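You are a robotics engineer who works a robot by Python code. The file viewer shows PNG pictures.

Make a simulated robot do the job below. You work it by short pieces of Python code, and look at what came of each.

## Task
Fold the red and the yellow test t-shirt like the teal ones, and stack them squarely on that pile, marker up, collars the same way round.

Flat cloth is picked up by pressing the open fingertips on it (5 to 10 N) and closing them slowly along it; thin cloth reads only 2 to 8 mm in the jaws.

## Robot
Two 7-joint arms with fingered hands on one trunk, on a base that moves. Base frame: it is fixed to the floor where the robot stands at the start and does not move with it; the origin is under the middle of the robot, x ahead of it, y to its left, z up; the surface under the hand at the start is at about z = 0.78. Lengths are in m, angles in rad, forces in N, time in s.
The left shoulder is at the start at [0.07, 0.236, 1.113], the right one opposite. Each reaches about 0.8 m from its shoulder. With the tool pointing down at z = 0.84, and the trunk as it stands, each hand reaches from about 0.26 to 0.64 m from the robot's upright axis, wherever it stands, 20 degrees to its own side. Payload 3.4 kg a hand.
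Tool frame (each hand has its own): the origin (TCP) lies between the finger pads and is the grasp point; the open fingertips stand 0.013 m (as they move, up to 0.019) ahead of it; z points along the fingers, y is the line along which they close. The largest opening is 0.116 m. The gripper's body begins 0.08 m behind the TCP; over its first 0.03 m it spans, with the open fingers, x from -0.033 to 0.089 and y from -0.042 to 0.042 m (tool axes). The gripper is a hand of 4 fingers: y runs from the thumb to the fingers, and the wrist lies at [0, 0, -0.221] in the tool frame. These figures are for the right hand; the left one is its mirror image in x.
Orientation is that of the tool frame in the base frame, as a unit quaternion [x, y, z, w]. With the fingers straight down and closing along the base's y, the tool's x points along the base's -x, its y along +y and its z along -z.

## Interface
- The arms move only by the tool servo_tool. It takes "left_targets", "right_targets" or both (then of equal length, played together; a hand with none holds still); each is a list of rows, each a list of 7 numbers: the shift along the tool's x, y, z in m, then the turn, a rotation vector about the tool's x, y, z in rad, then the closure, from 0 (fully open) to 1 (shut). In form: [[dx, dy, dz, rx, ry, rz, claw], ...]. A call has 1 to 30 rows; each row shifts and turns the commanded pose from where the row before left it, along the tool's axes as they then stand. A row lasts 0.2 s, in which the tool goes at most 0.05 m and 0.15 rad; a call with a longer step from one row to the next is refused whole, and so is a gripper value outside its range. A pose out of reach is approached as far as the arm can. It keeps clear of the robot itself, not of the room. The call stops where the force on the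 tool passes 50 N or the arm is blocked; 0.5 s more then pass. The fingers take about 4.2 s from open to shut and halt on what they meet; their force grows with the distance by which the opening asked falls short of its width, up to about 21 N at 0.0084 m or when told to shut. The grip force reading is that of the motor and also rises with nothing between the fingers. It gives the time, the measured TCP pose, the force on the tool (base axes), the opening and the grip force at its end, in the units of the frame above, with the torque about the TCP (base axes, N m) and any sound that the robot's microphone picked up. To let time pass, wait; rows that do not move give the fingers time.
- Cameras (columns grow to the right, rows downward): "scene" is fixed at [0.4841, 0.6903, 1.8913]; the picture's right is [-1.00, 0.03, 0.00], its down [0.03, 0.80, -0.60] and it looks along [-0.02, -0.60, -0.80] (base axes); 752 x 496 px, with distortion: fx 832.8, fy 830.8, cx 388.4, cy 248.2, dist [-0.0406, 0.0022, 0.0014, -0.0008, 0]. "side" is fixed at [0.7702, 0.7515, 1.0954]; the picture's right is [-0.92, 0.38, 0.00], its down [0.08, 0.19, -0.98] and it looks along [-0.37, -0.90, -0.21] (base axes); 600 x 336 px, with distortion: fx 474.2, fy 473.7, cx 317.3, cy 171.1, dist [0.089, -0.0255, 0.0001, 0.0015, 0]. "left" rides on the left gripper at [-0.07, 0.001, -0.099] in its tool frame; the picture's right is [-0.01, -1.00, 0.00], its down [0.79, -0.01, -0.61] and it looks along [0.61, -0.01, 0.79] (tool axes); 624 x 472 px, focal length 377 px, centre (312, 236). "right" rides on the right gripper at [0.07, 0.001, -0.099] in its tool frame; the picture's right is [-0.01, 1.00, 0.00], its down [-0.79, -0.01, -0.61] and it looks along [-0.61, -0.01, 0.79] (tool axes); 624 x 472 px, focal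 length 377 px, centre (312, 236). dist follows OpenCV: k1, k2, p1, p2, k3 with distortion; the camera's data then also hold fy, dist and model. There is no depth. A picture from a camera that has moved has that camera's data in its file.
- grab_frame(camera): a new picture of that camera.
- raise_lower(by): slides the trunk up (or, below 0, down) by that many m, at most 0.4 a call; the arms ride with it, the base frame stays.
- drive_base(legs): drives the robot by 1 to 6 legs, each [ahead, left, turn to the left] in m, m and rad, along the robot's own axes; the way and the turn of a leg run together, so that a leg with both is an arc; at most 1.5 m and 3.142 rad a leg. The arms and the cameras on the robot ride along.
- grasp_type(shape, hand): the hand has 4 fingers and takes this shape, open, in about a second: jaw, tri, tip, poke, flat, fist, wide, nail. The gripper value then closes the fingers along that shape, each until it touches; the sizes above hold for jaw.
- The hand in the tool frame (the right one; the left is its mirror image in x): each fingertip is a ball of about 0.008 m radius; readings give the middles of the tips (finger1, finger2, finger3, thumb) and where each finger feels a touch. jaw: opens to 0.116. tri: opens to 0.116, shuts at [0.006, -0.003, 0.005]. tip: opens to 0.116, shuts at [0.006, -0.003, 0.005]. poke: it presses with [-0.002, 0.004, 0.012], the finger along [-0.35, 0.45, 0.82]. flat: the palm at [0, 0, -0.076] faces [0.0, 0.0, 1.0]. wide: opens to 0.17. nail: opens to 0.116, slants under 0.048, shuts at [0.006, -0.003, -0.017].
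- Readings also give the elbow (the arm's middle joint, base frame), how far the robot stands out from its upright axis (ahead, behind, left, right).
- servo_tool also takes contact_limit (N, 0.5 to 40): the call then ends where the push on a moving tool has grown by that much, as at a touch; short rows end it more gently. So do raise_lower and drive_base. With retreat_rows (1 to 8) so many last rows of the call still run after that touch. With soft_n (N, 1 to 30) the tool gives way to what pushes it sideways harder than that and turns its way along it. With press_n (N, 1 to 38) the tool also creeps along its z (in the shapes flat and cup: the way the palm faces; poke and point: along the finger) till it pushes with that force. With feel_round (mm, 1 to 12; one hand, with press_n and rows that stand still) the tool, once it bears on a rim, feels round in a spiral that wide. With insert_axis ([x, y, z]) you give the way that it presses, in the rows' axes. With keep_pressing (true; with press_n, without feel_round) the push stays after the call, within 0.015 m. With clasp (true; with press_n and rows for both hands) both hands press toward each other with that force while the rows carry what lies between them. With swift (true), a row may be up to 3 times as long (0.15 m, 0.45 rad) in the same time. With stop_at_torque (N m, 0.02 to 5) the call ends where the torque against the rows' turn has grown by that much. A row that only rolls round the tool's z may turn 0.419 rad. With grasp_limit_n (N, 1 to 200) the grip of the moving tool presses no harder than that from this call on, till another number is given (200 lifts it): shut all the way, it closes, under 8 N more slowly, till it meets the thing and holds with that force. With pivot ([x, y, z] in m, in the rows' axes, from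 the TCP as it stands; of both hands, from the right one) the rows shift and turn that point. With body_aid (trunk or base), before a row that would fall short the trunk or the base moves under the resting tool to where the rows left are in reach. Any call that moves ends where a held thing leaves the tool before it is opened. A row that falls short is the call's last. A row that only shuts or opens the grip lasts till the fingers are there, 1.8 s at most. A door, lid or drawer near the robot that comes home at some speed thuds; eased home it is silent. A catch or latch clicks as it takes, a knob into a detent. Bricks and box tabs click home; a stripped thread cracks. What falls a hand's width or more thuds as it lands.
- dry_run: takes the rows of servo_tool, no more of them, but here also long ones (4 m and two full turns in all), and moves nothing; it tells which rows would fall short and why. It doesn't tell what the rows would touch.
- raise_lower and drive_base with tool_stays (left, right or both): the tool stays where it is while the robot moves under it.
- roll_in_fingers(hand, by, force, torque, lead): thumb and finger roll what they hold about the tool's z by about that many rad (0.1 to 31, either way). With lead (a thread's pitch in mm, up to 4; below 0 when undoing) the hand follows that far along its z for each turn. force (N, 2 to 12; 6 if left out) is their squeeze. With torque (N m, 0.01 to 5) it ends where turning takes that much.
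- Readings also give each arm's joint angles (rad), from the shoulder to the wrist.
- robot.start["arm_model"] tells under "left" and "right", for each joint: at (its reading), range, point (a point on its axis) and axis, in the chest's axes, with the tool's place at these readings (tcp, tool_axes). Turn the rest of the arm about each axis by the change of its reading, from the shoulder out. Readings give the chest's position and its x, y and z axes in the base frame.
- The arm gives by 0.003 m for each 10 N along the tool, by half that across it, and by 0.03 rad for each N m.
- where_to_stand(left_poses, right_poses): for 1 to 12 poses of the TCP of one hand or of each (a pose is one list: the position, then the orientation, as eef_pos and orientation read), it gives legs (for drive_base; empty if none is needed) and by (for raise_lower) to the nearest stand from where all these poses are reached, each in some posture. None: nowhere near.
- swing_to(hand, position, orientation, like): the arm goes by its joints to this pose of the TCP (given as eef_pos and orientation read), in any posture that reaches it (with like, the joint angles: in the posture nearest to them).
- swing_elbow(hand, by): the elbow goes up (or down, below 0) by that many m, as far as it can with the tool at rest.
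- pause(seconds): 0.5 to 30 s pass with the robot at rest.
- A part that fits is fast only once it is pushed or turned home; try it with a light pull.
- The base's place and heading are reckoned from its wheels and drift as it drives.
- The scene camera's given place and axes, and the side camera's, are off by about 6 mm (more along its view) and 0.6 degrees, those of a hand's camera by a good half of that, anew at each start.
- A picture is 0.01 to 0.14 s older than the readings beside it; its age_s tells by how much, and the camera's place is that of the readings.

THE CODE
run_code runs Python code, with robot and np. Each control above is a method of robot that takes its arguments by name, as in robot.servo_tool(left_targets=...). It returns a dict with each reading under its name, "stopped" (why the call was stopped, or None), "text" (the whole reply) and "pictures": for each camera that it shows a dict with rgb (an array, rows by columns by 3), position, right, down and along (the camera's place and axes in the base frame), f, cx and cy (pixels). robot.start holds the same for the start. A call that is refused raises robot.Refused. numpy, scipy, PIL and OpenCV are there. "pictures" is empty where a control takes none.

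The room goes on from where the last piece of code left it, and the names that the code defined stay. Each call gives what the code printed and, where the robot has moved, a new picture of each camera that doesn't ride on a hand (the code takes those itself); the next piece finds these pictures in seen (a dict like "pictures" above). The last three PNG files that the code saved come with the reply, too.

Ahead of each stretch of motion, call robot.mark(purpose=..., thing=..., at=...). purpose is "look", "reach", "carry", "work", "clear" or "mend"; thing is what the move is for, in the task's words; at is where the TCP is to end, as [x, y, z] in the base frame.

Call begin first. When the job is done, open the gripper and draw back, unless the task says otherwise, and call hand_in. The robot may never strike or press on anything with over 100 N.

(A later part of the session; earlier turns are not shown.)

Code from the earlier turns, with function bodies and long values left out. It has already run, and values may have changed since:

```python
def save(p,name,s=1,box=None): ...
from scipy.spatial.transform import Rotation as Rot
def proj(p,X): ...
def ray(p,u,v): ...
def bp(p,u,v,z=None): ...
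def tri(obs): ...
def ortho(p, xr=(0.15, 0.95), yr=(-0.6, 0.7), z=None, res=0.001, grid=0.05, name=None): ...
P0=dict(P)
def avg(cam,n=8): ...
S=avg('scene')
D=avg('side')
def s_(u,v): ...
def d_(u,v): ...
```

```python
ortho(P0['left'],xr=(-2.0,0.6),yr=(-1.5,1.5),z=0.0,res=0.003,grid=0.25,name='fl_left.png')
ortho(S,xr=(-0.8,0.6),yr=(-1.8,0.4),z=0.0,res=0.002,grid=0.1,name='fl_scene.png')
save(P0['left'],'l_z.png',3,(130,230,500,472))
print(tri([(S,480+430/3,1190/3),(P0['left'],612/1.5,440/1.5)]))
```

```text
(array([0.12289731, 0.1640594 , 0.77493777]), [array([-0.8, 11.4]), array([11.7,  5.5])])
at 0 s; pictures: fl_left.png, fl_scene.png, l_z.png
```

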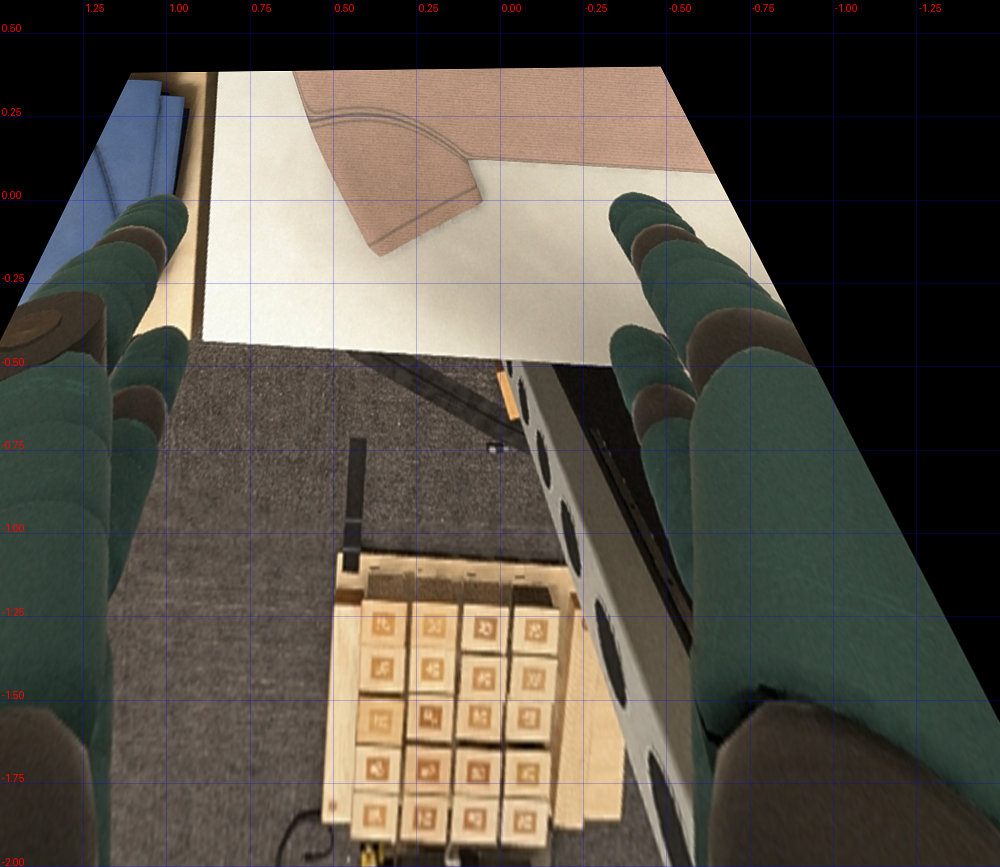

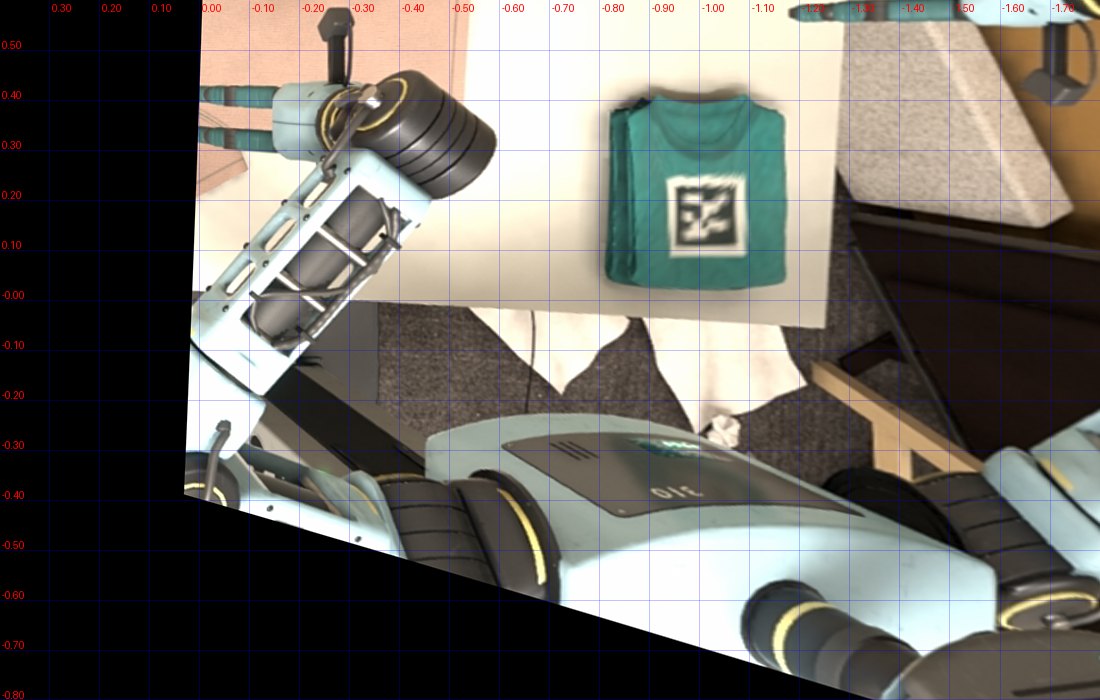

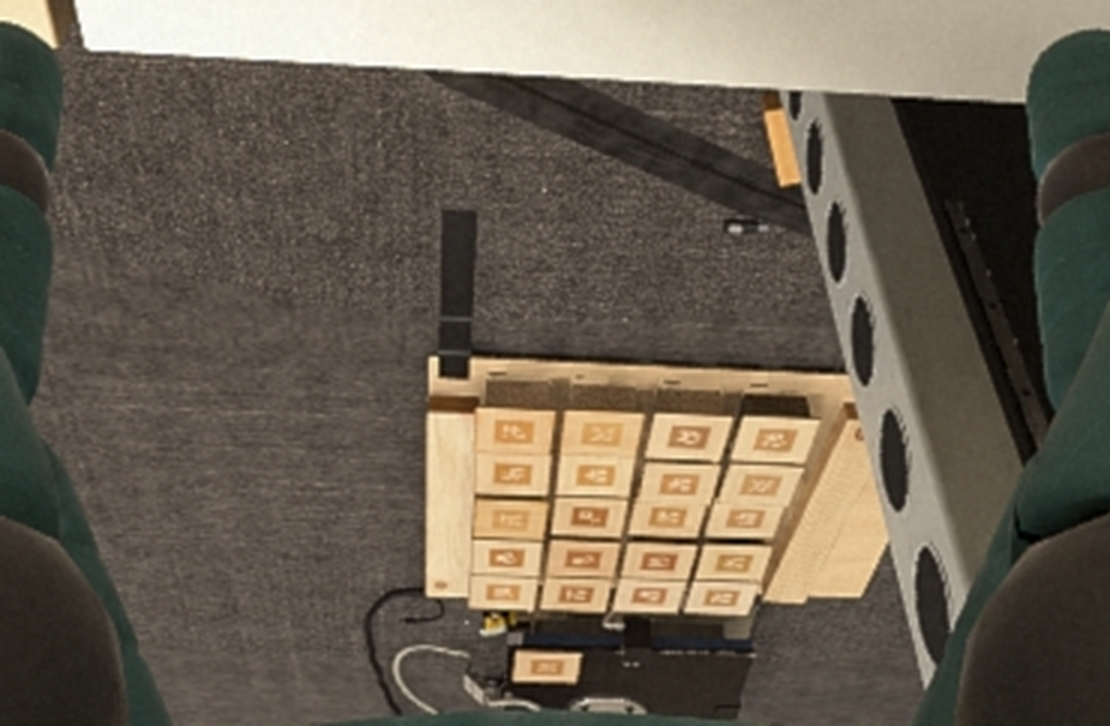

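```python
from scipy.spatial.transform import Slerp
from scipy.interpolate import CubicSpline, PchipInterpolator
R0=Rot.from_quat([0,1,0,0])
ST=dict(robot.start)
CL={'left':0.0,'right':0.0}
def upd(r):
    for k,v in r.items():
        if k not in('pictures',): ST[k]=v
    return r
def pose(h): return np.array(ST[h+'_eef_pos'],float), Rot.from_quat(ST[h+'_orientation'])
def down(yaw_deg,tilt_axis=None,tilt_deg=0):
    R=Rot.from_euler('z',yaw_deg,degrees=True)*R0
    if tilt_axis is not None and tilt_deg:
        a=np.array(tilt_axis,float); R=Rot.from_rotvec(a/np.linalg.norm(a)*np.radians(tilt_deg))*R
    return R
def clo(w): return float(np.clip(1-w/0.116,0,1))
def to_rows(h,seq,start=None):
    p,R=start if start else pose(h); rows=[]
    for q,Q,c in seq:
        d=R.inv().apply(np.array(q)-p); w=(R.inv()*Q).as_rotvec()
        rows.append([*map(float,d),*map(float,w),float(c)]); p,R=np.array(q,float),Q
    return rows
def ease(u): return u-np.sin(2*np.pi*u)/(2*np.pi)*0.6
def spline(h,wps,n,c=None,start=None,knots=None):
    # wps: list of (pos,Rot); smooth path from the present pose
    p,R=start if start else pose(h)
    Ps=np.array([p]+[w[0] for w in wps],float); Rs=Rot.concatenate([R]+[w[1] for w in wps])
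    if knots is None:
        dl=np.maximum(np.linalg.norm(np.diff(Ps,axis=0),axis=1)/0.05,(Rs[:-1].inv()*Rs[1:]).magnitude()/0.15)+1e-3
        knots=np.r_[0,np.cumsum(dl)]/dl.sum()
    f=PchipInterpolator(knots,Ps); sl=Slerp(knots,Rs)
    c=CL[h] if c is None else c
    out=[]
    for i in range(1,n+1):
        u=float(np.clip(ease(i/n),0,knots[-1])); out.append((f(u),sl(u),c(i/n) if callable(c) else c))
    return out
def brief(r):
    print('t',r.get('time_s'),'stopped:',r.get('stopped'),'base',r.get('robot x, y, heading'),'chest z',r.get('chest position',[0,0,0])[2])
    for h in('left','right'):
        print(' ',h,r[h+'_eef_pos'],'F',r[h+'_force'],'w',r[h+'_width'],'g',r[h+'_grasp_force'],'q',r[h+'_joint angles'],'elb',r[h+'_elbow'])
    known=('time_s','left_','right_','trunk','robot x','stands','chest')
    for l in r['text'].split('\n'):
        if not l.startswith(known) or 'touch' in l: print('  |',l)
def go(L=None,Rr=None,dry=False,quiet=False,**kw):
    a={}
    if L is not None: a['left_targets']=to_rows('left',L)
    if Rr is not None: a['right_targets']=to_rows('right',Rr)
    for k,v in a.items():
        v=np.array(v); ms=np.linalg.norm(v[:,:3],axis=1).max(); mr=np.linalg.norm(v[:,3:6],axis=1).max()
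        if dry or ms>0.05 or mr>0.15: print(k,'n',len(v),'max step',ms.round(3),mr.round(3))
    if dry:
        r=robot.dry_run(**a); print(r['text']); return r
    r=upd(robot.servo_tool(**a,**kw))
    if L is not None: CL['left']=L[-1][2]
    if Rr is not None: CL['right']=Rr[-1][2]
    if not quiet: brief(r)
    return r
def cam(c): return robot.grab_frame(camera=c)['pictures'][c]
# red shirt frame
O=np.array([0.5345,-0.025,0]); es=np.array([0.9986,-0.0526,0]); et=np.array([0.0526,0.9986,0])
def W(s,t,z): return O+s*es+t*et+np.array([0,0,z])
YL,YR=-93,87
L=spline('left',[(W(-0.207,0.335,0.875),down(YL))],19,c=clo(0.028))
Rr=spline('right',[(W(-0.138,0.030,0.875),down(YR))],19,c=clo(0.028))
go(L,Rr,dry=True)
```

```text
left_targets n 19 max step 0.015 0.137
right_targets n 19 max step 0.027 0.128
every row is in reach
left fingertips at the last pose, as now bent (base frame): [[0.409, 0.297, 0.871], [0.411, 0.335, 0.871], [0.279, 0.342, 0.871], [0.277, 0.304, 0.871]]
right fingertips at the last pose, as now bent (base frame): [[0.33, -0.004, 0.87], [0.332, 0.034, 0.87], [0.464, 0.027, 0.87], [0.462, -0.011, 0.87]]
at 0 s; pictures: scene, side
```

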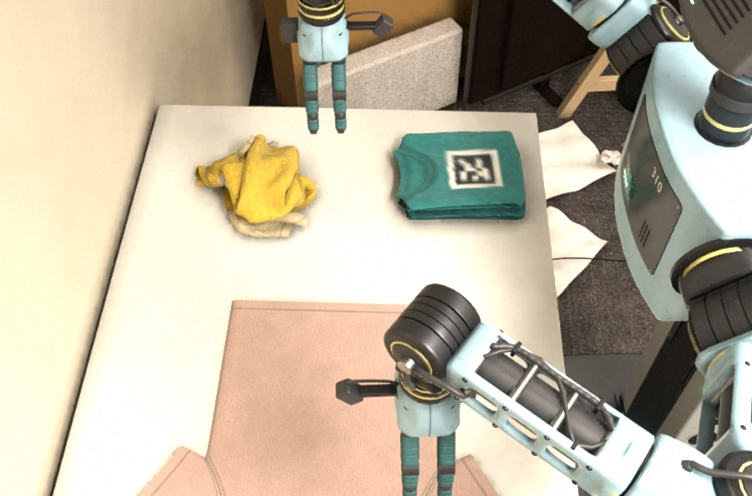

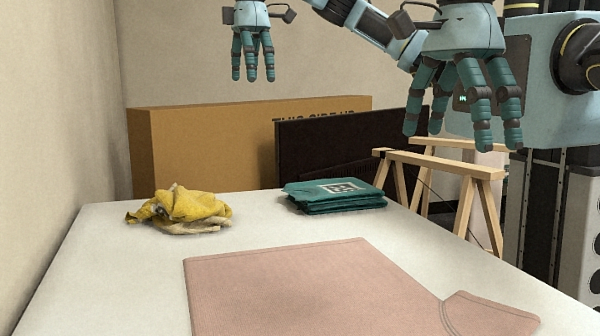

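```python
robot.mark(purpose="reach",thing="red t-shirt",at=list(W(-0.207,0.335,0.795)))
r=go(L,Rr)
print(r['left_fingertips'],r['right_fingertips'])
A1=cam('left');B1=cam('right')
save(np.hstack([A1['rgb'],B1['rgb']]),'h.png',1.3)
ortho(A1,xr=(0.2,0.8),yr=(0.2,0.55),res=0.0007,name='oa.png',z=0.783)
ortho(B1,xr=(0.2,0.8),yr=(-0.1,0.5),res=0.0007,name='ob.png',z=0.783)
```

```text
t 5.2 stopped: None base [-0.0002, -0.0033, 0.0] chest z 1.1133
  left [0.3445, 0.32, 0.8754] F [-0.9, 0.1, -0.3] w 0.0281 g 0.1 q [2.086, 1.546, -2.147, 2.32, 1.536, -1.518, 0.717] elb [0.105, 0.509, 1.115]
  right [0.3977, 0.0115, 0.8754] F [0.0, -0.2, -0.1] w 0.0285 g 0.1 q [1.873, 0.239, -1.915, 1.778, -1.328, 1.257, 1.506] elb [0.333, -0.275, 1.1849]
  | left joints allow a turn about the tool's z of: [3.665, -2.269]
  | right joints allow a turn about the tool's z of: [1.571, -4.538]
[[-0.0191, 0.0226, 0.0046], [0.0191, 0.0223, 0.0051], [0.019, -0.0224, 0.0045], [-0.0187, -0.022, 0.0046]] [[0.0192, 0.0212, 0.0048], [-0.0196, 0.0219, 0.0045], [-0.0194, -0.0229, 0.0043], [0.0191, -0.0226, 0.0038]]
at 5 s; pictures: scene, side, h.png, oa.png, ob.png
```

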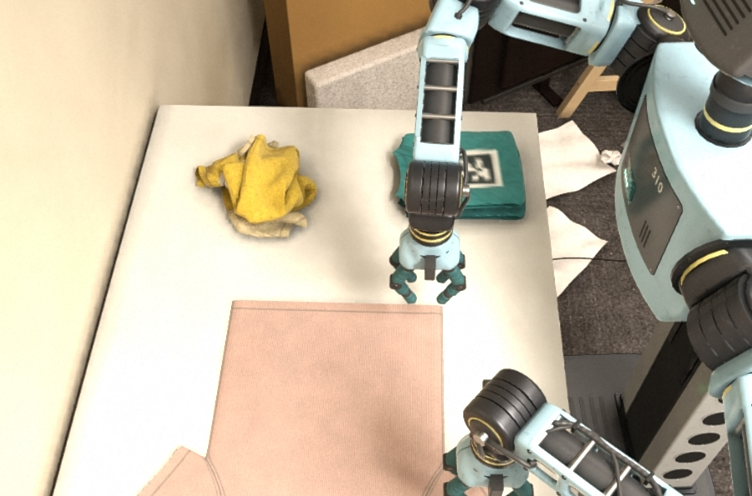

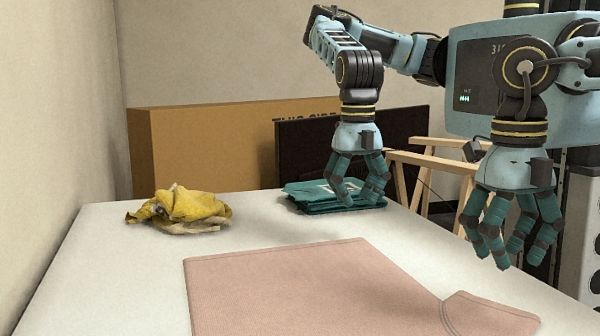

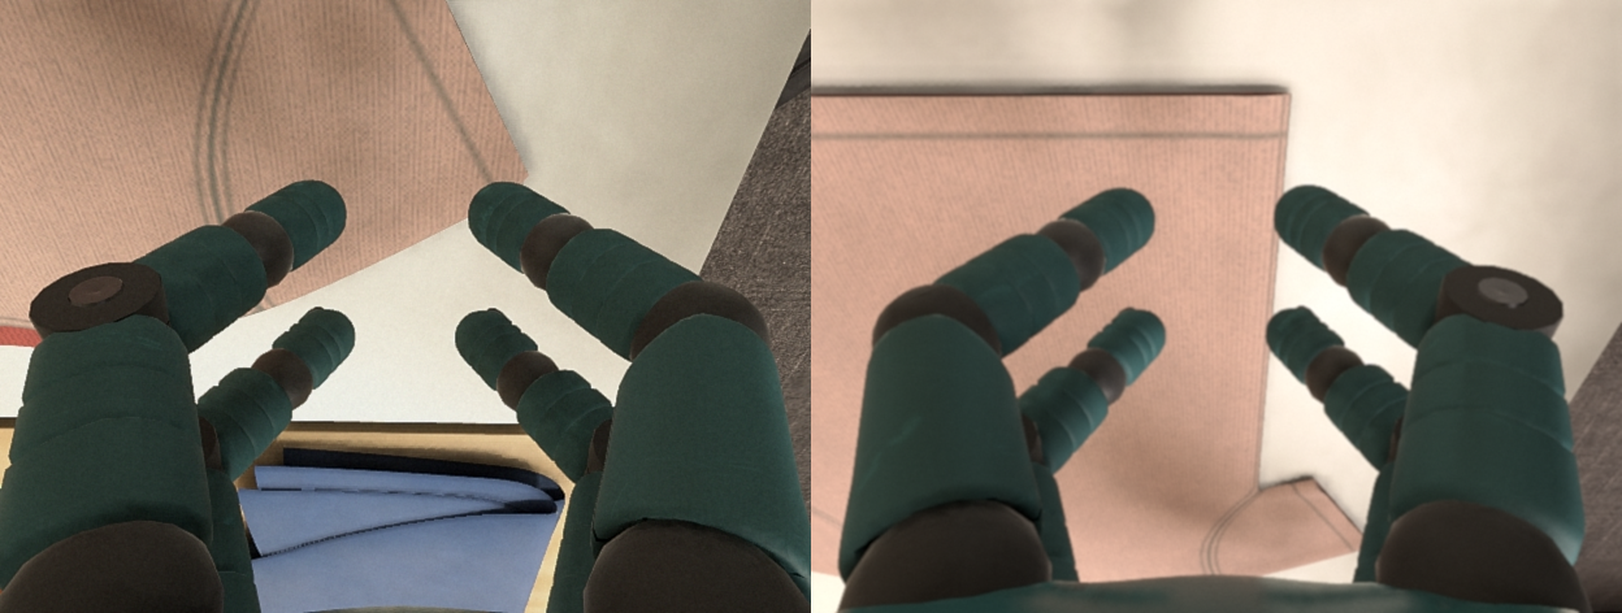

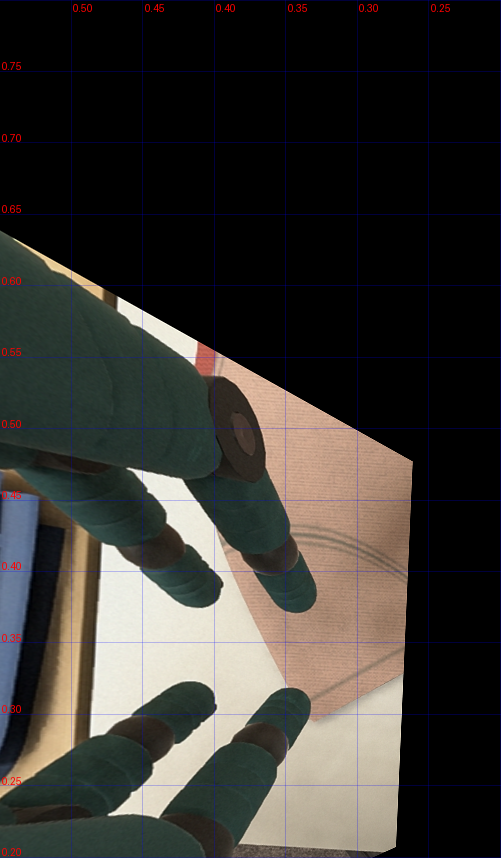

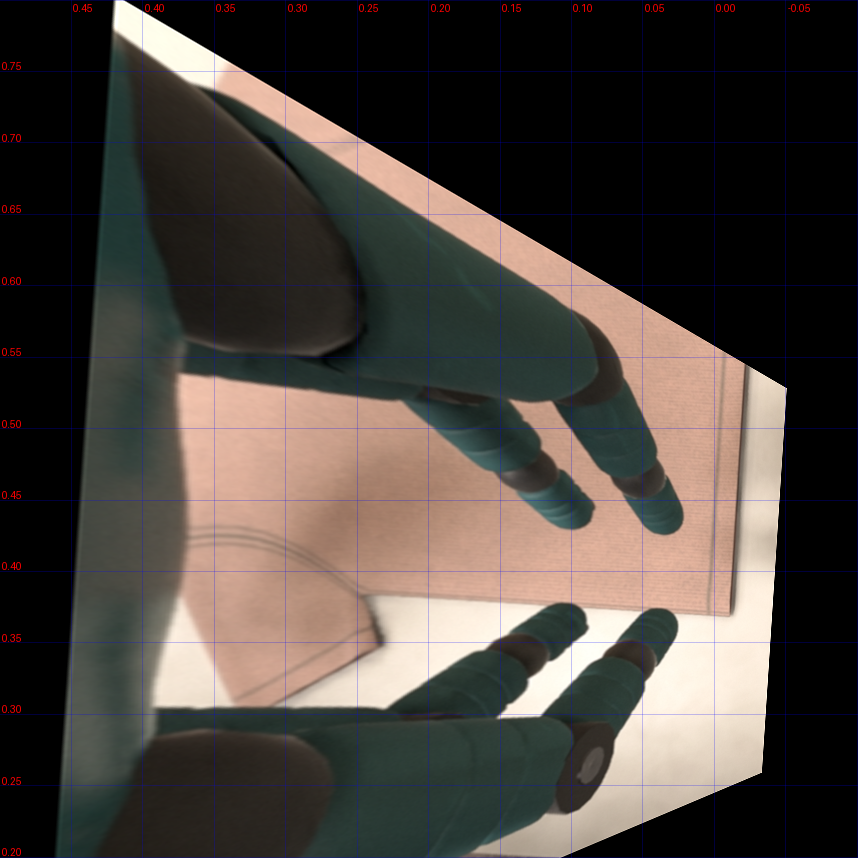

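```python
A1=avg('left',6);B1=avg('right',6)
save(A1,'z1.png',8,(0,215,150,300))
save(B1,'z2.png',6,(230,50,410,130))
save(avg('side',6),'z3.png',5,(330,220,600,336))
print(A1['rgb'][255:262,5:12].mean((0,1)),A1['rgb'][100:120,50:80].mean((0,1)))
```

```text
[199.51020408 104.6122449   89.6122449 ] [196.75833333 158.84666667 135.40833333]
at 5 s; pictures: z1.png, z2.png, z3.png
```

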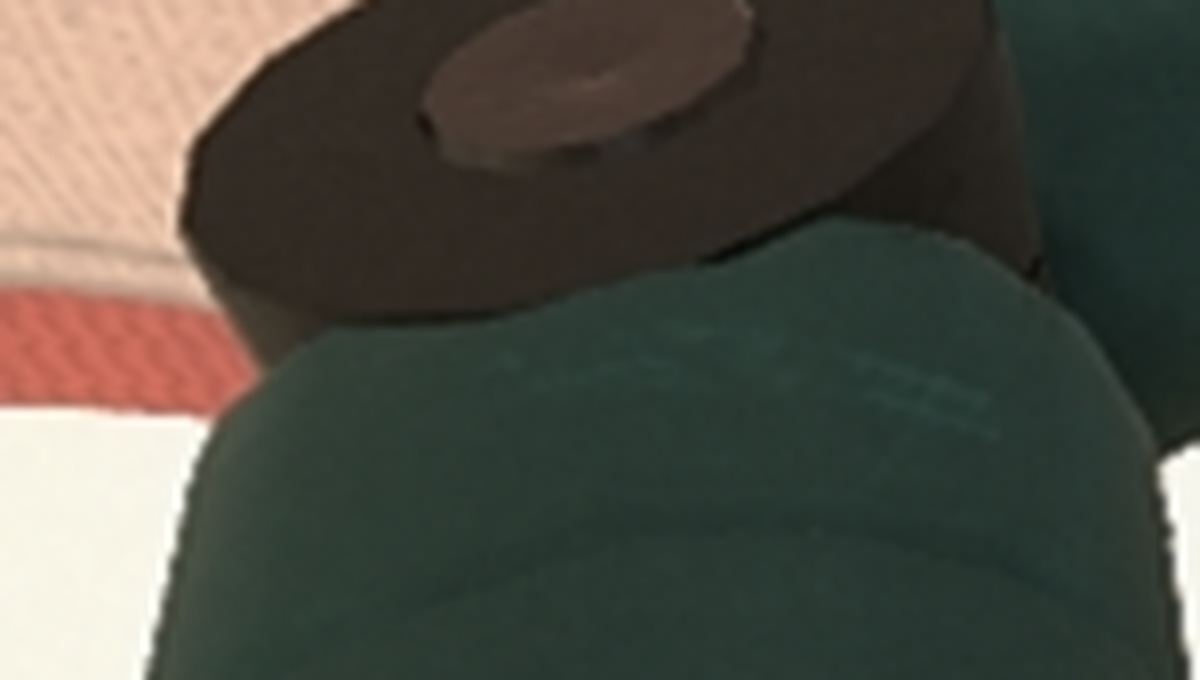

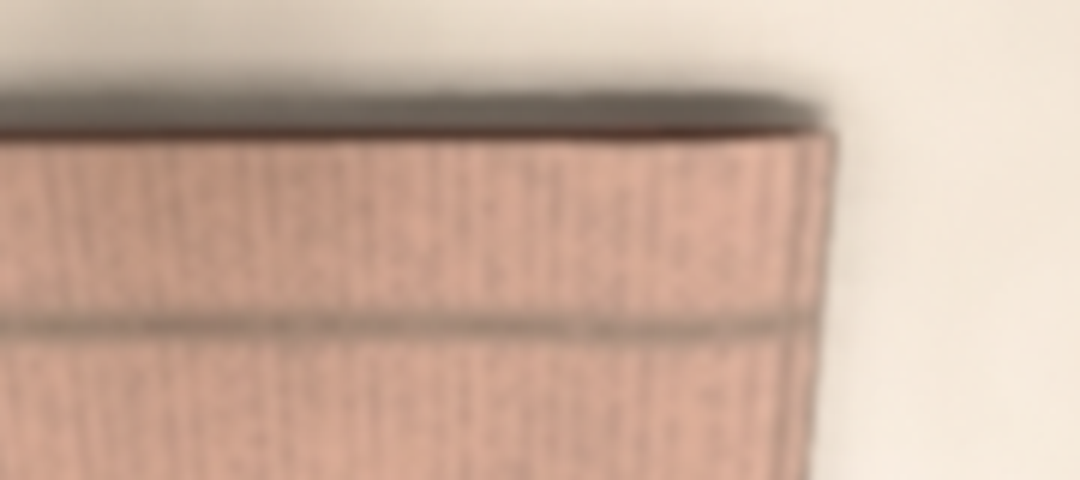

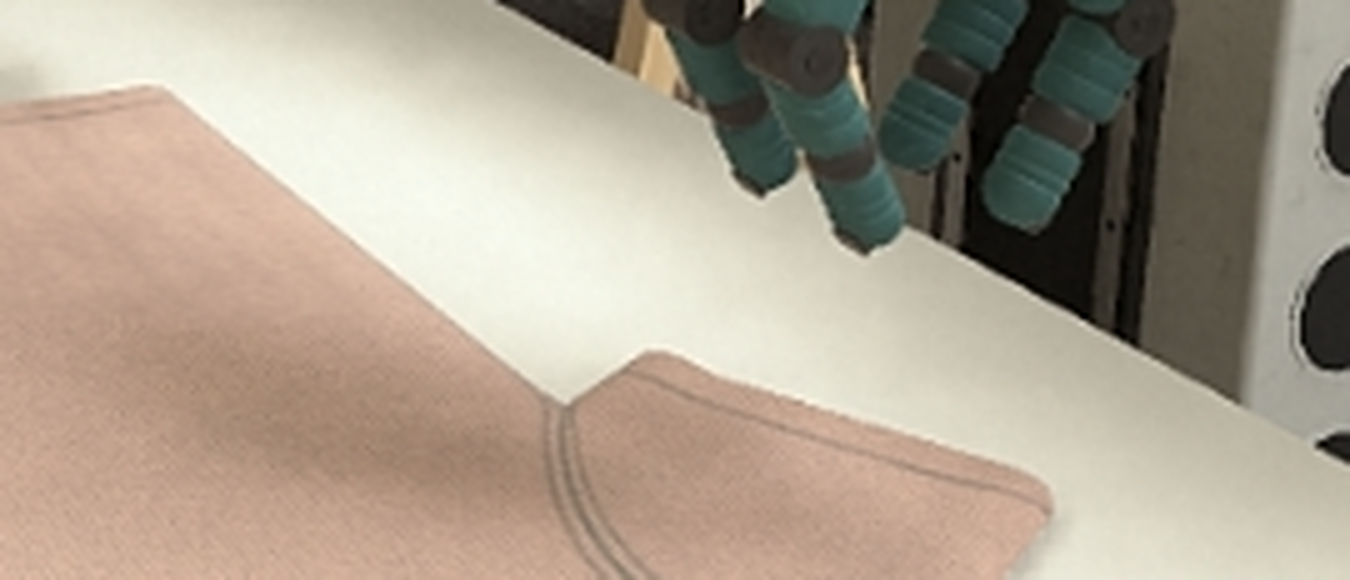

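```python
tgt=W(-0.01,0.375,0.985)
robot.mark(purpose="look",thing="red t-shirt collar",at=list(tgt))
r=go(spline('left',[(tgt,down(YL))],8))
A2=avg('left',6)
save(A2,'a2.png',2.2)
ortho(A2,xr=(0.3,0.85),yr=(0.25,0.55),res=0.0005,name='oa.png',z=0.783)
```

```text
t 7.2 stopped: None base [-0.0002, -0.0033, 0.0] chest z 1.1133
  left [0.5449, 0.3501, 0.9851] F [-0.7, -0.4, 0.1] w 0.0281 g 0.1 q [2.03, 0.885, -1.976, 1.3, 1.855, -1.609, 0.309] elb [0.249, 0.431, 1.189]
  right [0.3978, 0.0115, 0.8754] F [0.0, -0.2, -0.1] w 0.0285 g 0.1 q [1.874, 0.239, -1.915, 1.782, -1.328, 1.257, 1.51] elb [0.333, -0.275, 1.186]
  | left joints allow a turn about the tool's z of: [3.316, -2.793]
at 7 s; pictures: scene, side, a2.png, oa.png
```

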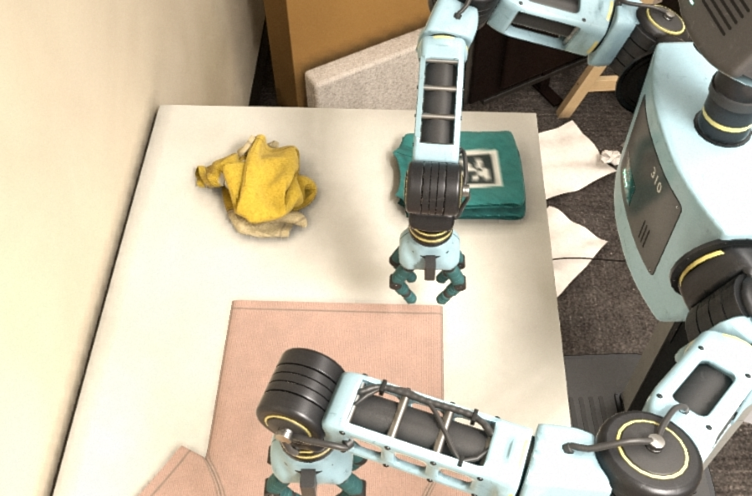

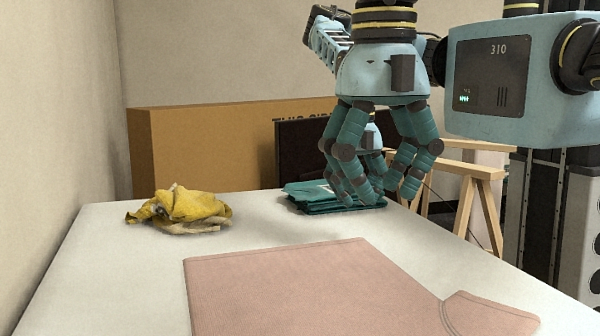

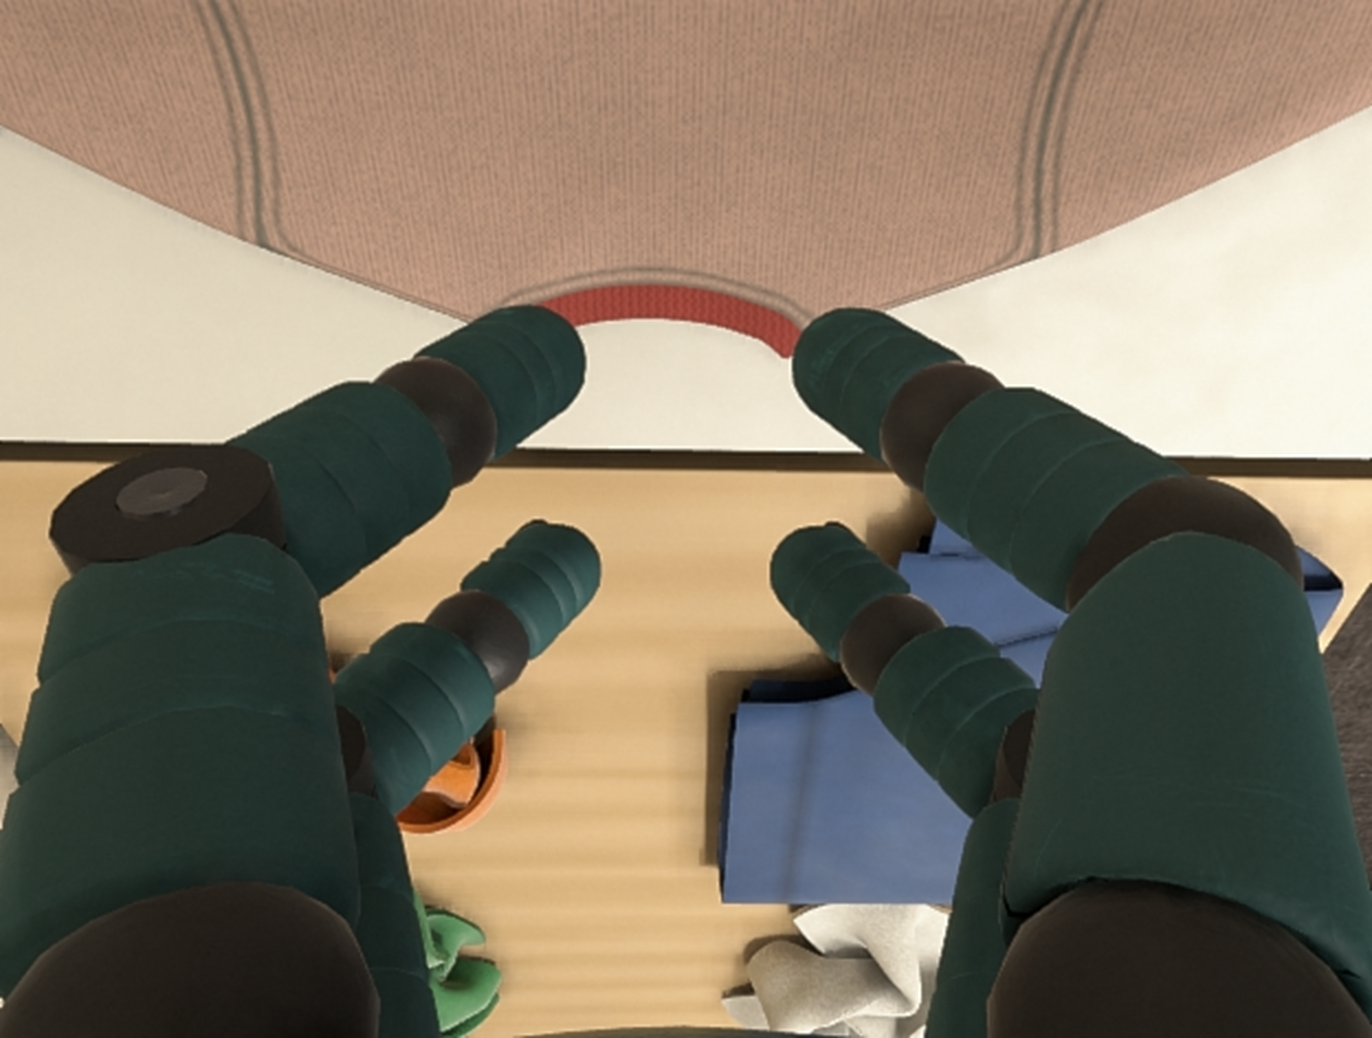

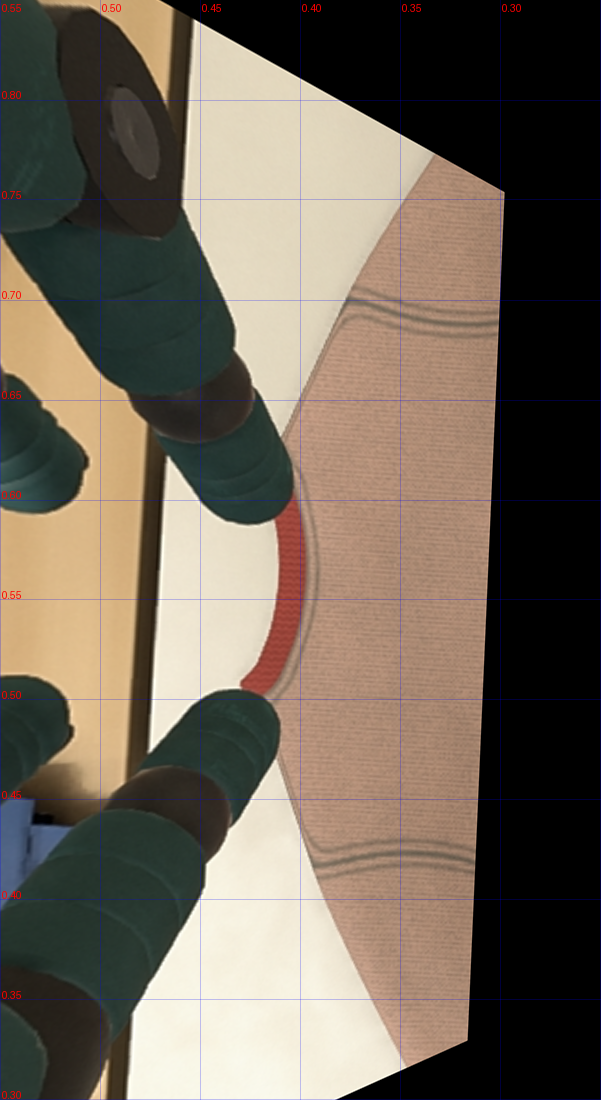

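```python
import time
from scipy.optimize import least_squares
AM=robot.start['arm_model']
def chest(st=None):
    st=st or ST
    return np.array(st['chest position'],float), np.array(st['chest axes'],float).T
def chest_at(x,y,yaw_deg,dz=0):
    Rz=Rot.from_euler('z',yaw_deg,degrees=True).as_matrix()
    return np.array([x,y,1.1134+dz])+Rz@np.array([0.0033,0.004,0]), Rz
def rod(a,t):
    K=np.array([[0,-a[2],a[1]],[a[2],0,-a[0]],[-a[1],a[0],0]]); return np.eye(3)+np.sin(t)*K+(1-np.cos(t))*K@K
for h in AM:
    AM[h]['_ax']=[np.array(a)/np.linalg.norm(a) for a in AM[h]['axis']]; AM[h]['_pt']=np.array(AM[h]['point'])
def fk(h,q,ch=None):
    m=AM[h]; R=np.eye(3); t=np.zeros(3); pts=[]; axs=[]
    for i in range(7):
        p=m['_pt'][i]; pts.append(R@p+t); axs.append(R@m['_ax'][i])
        Ri=rod(m['_ax'][i],q[i]-m['at'][i]); t=R@(p-Ri@p)+t; R=R@Ri
    tcp=R@np.array(m['tcp'])+t; Rt=R@np.array(m['tool_axes']).T
    c,C=ch if ch else chest()
    return C@tcp+c, C@Rt, np.array(pts)@C.T+c, np.array(axs)@C.T
def ik(h,p,R,q0,ch=None,elbow=None,we=0.05,wq=0.002):
    lo,hi=np.array(AM[h]['range']).T; Rm=R.as_matrix(); q0=np.clip(q0,lo+0.03,hi-0.03)
    def f(q):
        a,B,pts,_=fk(h,q,ch)
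        e=[a-p,0.2*Rot.from_matrix(B@Rm.T).as_rotvec(),wq*(q-q0)]
        if elbow is not None: e.append(we*(pts[3]-elbow))
        return np.concatenate(e)
    s=least_squares(f,q0,bounds=(lo+0.02,hi-0.02))
    a,B,pts,_=fk(h,s.x,ch)
    return s.x,np.linalg.norm(a-p),Rot.from_matrix(B@Rm.T).magnitude(),pts
for h in('left','right'):
    a,B,pts,_=fk(h,np.array(ST[h+'_joint angles'])); print(a.round(4),ST[h+'_eef_pos'],pts[[1,3,5]].round(3))
save(P0['right'],'y0.png',5,(130,70,350,260))
save(S,'y1.png',8,(185,125,330,250))
```

```text
[0.5422 0.3502 0.9869] [0.5449, 0.3501, 0.9851] [[0.07  0.237 1.113]
 [0.249 0.432 1.189]
 [0.542 0.35  1.208]]
[0.3952 0.0107 0.876 ] [0.3978, 0.0115, 0.8754] [[ 0.07  -0.236  1.113]
 [ 0.333 -0.274  1.185]
 [ 0.395  0.011  1.097]]
at 7 s; pictures: y0.png, y1.png
```

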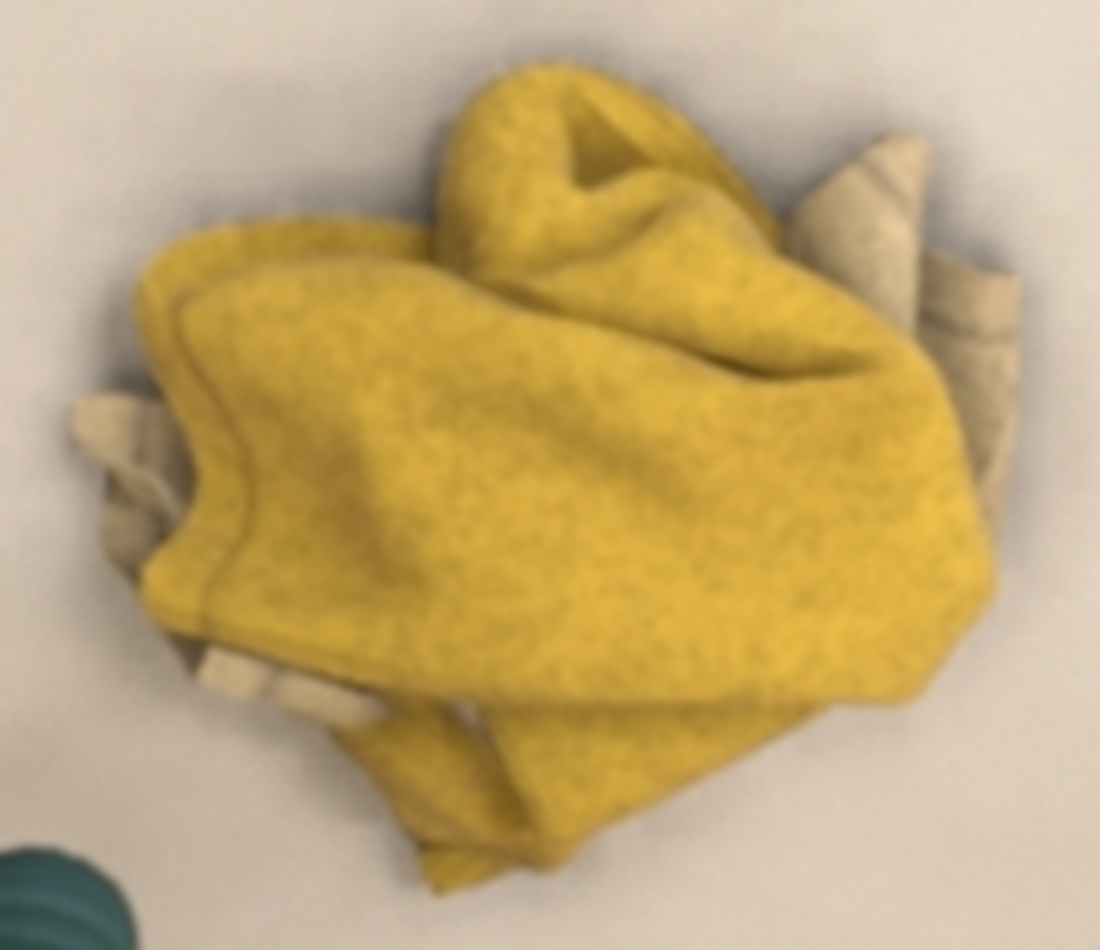

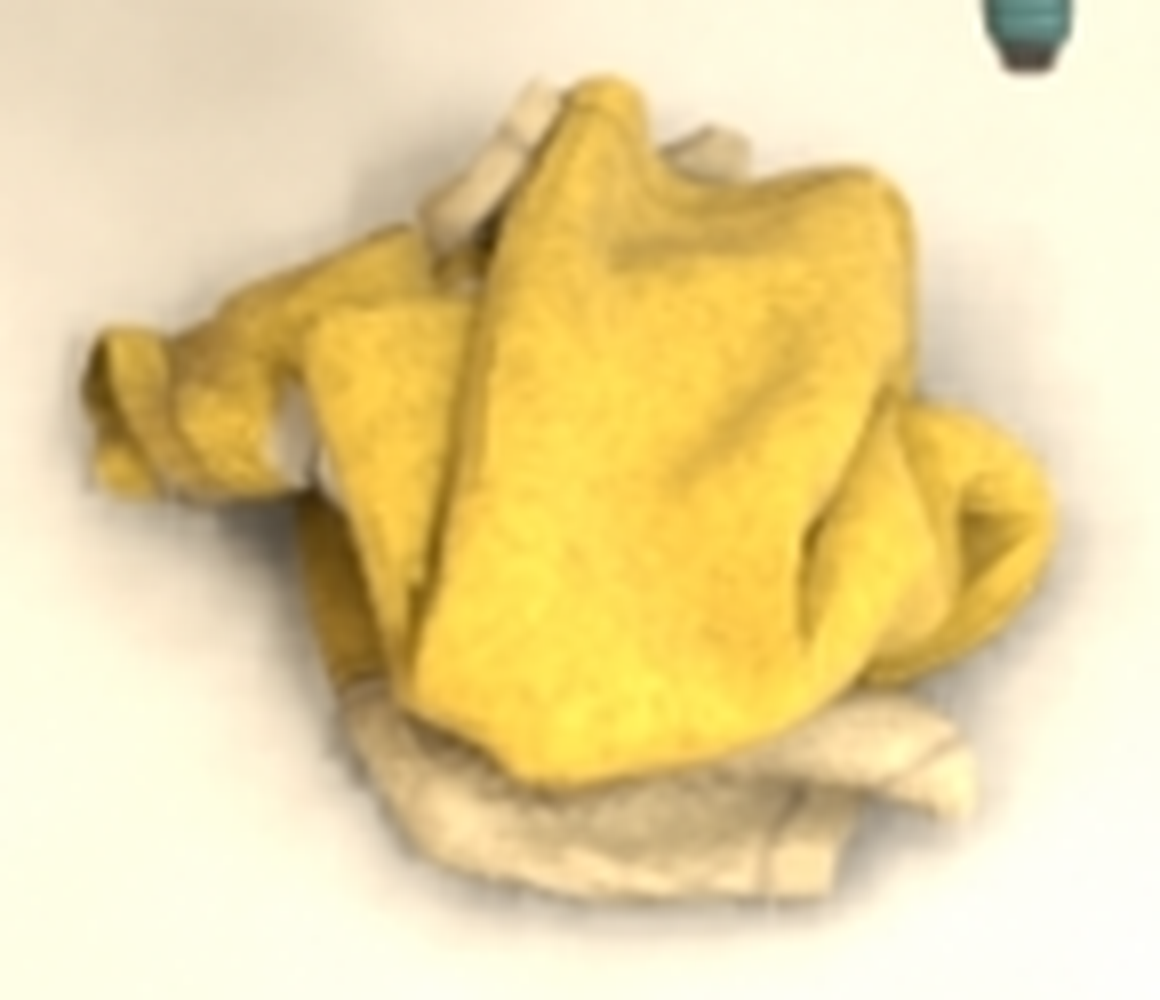

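```python
def still(h,n,c=None):
    p,R=pose(h); return [(p,R,CL[h] if c is None else c)]*n
g=W(-0.137,0.034,0.801)
robot.mark(purpose="reach",thing="red t-shirt hem corner",at=list(W(-0.137,0.034,0.795)))
t0=time.time()
r=go(Rr=spline('right',[(g,down(YR))],6))
r=go(Rr=still('right',6),press_n=7)
print(time.time()-t0)
print(r['text'])
B=cam('right'); save(B,'h.png',2)
```

```text
t 8.7 stopped: None base [-0.0002, -0.0033, 0.0] chest z 1.1134
  left [0.5448, 0.3503, 0.9851] F [-0.6, -1.0, 0.4] w 0.0281 g 0.1 q [2.032, 0.887, -1.976, 1.306, 1.854, -1.606, 0.312] elb [0.248, 0.431, 1.189]
  right [0.3993, 0.0163, 0.8013] F [0.1, -0.1, 0.4] w 0.0285 g 0.1 q [1.74, 0.178, -2.014, 1.717, -1.454, 1.136, 1.524] elb [0.342, -0.259, 1.147]
  | right joints allow a turn about the tool's z of: [1.92, -4.538]
t 10.2 stopped: None base [-0.0002, -0.0033, 0.0] chest z 1.1134
  left [0.5445, 0.3502, 0.9852] F [-0.7, -1.0, 0.0] w 0.0281 g 0.0 q [2.03, 0.885, -1.976, 1.304, 1.854, -1.606, 0.311] elb [0.249, 0.431, 1.189]
  right [0.3993, 0.0162, 0.7955] F [-0.1, -0.9, 7.7] w 0.0269 g 0.1 q [1.728, 0.175, -2.023, 1.712, -1.468, 1.126, 1.529] elb [0.342, -0.258, 1.144]
  | right joints allow a turn about the tool's z of: [1.92, -4.538]
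28.84955382347107
time_s: 10.2
left_eef_pos: [0.5445, 0.3502, 0.9852]
left_orientation: [0.726, 0.688, 0.0, 0.0]
left_force: [-0.7, -1.0, 0.0]
left_mean force: [-0.68, -0.8, 0.16]
left_torque: [0.12, -0.12, 0.02]
left_width: 0.0281
left_grasp_force: 0.0
left_shape: jaw
left_fingertips: [[-0.0191, 0.0226, 0.0046], [0.0191, 0.0223, 0.0051], [0.019, -0.0224, 0.0045], [-0.0187, -0.022, 0.0046]]
left_joint angles: [2.03, 0.885, -1.976, 1.304, 1.854, -1.606, 0.311]
left_elbow: [0.249, 0.431, 1.189]
right_eef_pos: [0.3993, 0.0162, 0.7955]
right_orientation: [-0.69, 0.724, 0.001, 0.003]
right_force: [-0.1, -0.9, 7.7]
right_mean force: [0.14, -0.4, 3.29]
right_torque: [-0.01, -0.17, 0.01]
right_width: 0.0269
right_grasp_force: 0.1
right_shape: jaw
right_fingertips: [[0.0192, 0.0212, 0.0048], [-0.0196, 0.0219, 0.0045], [-0.0194, -0.0229, 0.0043], [0.0187, -0.0223, 0.0048]]
right_joint angles: [1.728, 0.175, -2.023, 1.712, -1.468, 1.126, 1.529]
right_elbow: [0.342, -0.258, 1.144]
right joints allow a turn about the tool's z of: [1.92, -4.538]
trunk travel left (down, up): [-0.62, 0.32]
robot x, y, heading: [-0.0002, -0.0033, 0.0]
stands out: [0.6, 0.26, 0.5, 0.32]
chest position: [0.0027, 0.0012, 1.1134]
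chest axes: [[1.0, 0.0, -0.0024], [0.0, 1.0, -0.0011], [0.0024, 0.0011, 1.0]]
at 10 s; pictures: scene, side, h.png
```

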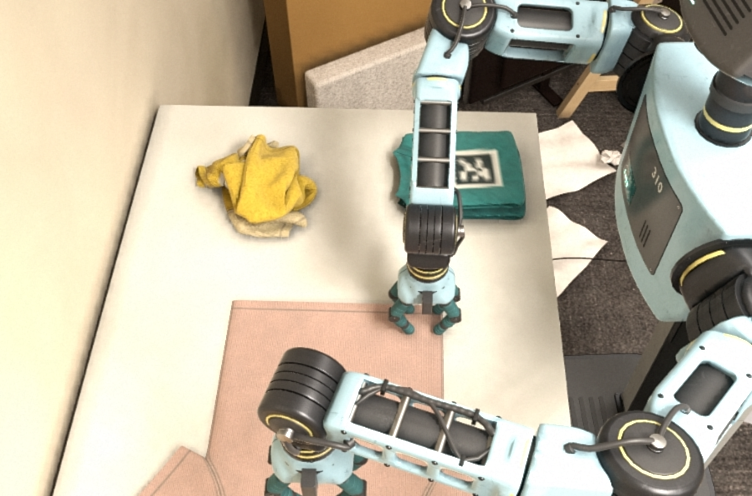

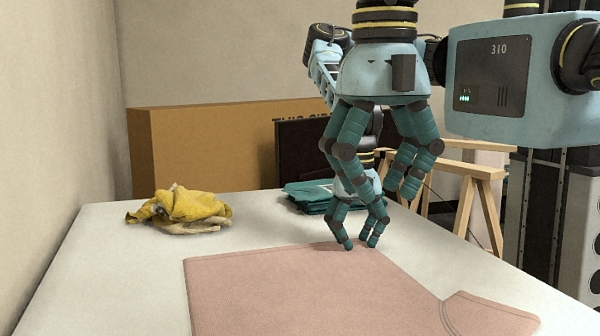

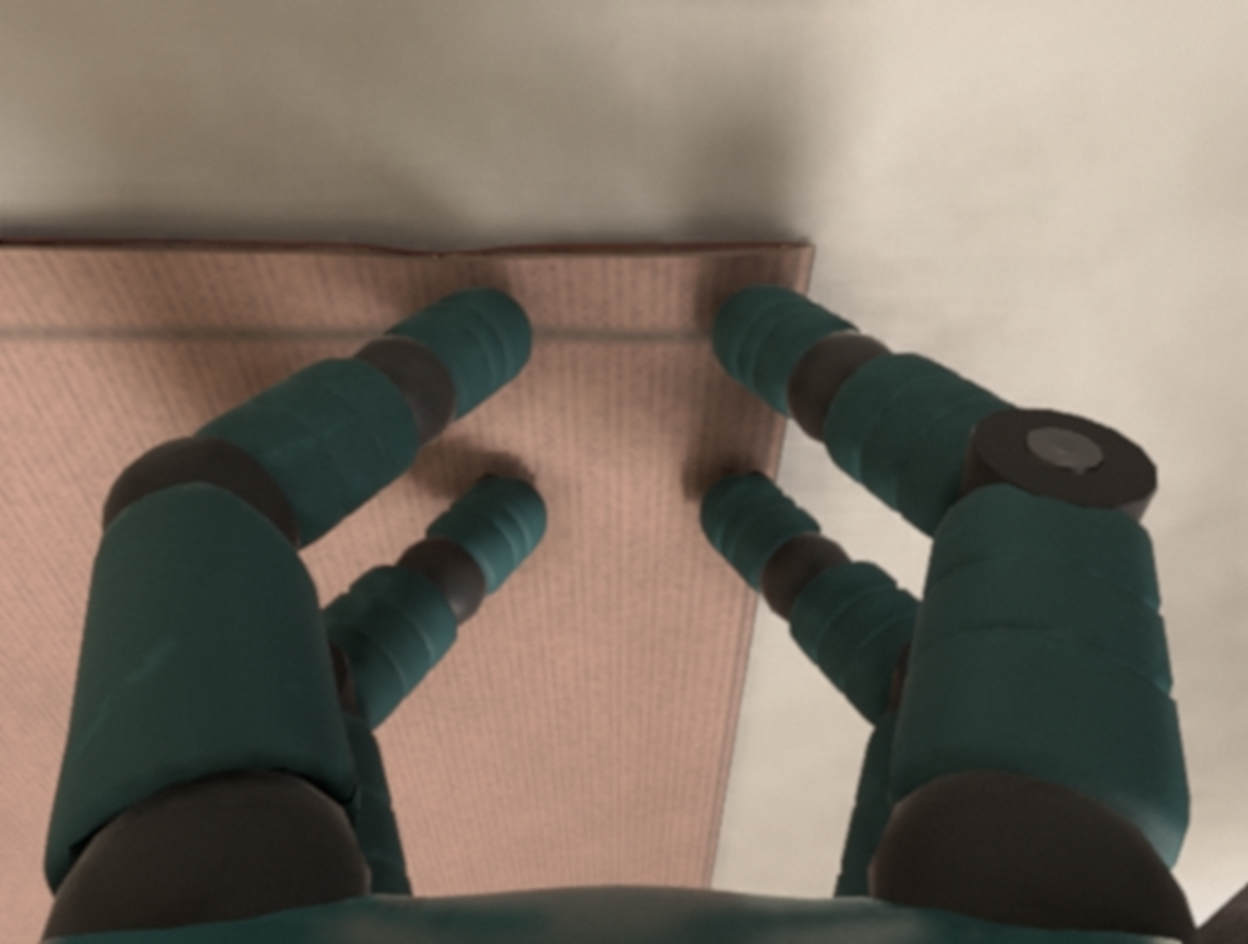

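```python
def pinch_seq(h,w0,shift,n=8,extra=2):
    p,R=pose(h); out=[]
    for i in range(1,n+1):
        u=i/n; out.append((p+np.array(shift)*u,R,clo(w0*(1-u))))
    return out+[out[-1]]*extra
r=go(Rr=pinch_seq('right',0.028,es*0.012),press_n=7)
print(r['right_fingertips'])
B=avg('right',4); save(B,'h.png',4,(170,60,470,300))
```

```text
t 12.3 stopped: None base [-0.0002, -0.0033, 0.0] chest z 1.1134
  left [0.5443, 0.3502, 0.9852] F [-0.9, -0.4, 0.4] w 0.0281 g 0.1 q [2.03, 0.883, -1.976, 1.302, 1.854, -1.606, 0.311] elb [0.249, 0.431, 1.189]
  right [0.4105, 0.0161, 0.7929] F [-2.4, -0.1, 7.4] w 0.0129 g 20.3 q [1.716, 0.166, -2.023, 1.662, -1.461, 1.131, 1.489] elb [0.343, -0.256, 1.14]
  | right joints allow a turn about the tool's z of: [1.571, -4.363]
[[0.0193, 0.0062, 0.0014], [-0.0192, 0.0075, 0.0013], [-0.0188, -0.0078, 0.0019], [0.0186, -0.0093, 0.0021]]
at 12 s; pictures: scene, side, h.png
```

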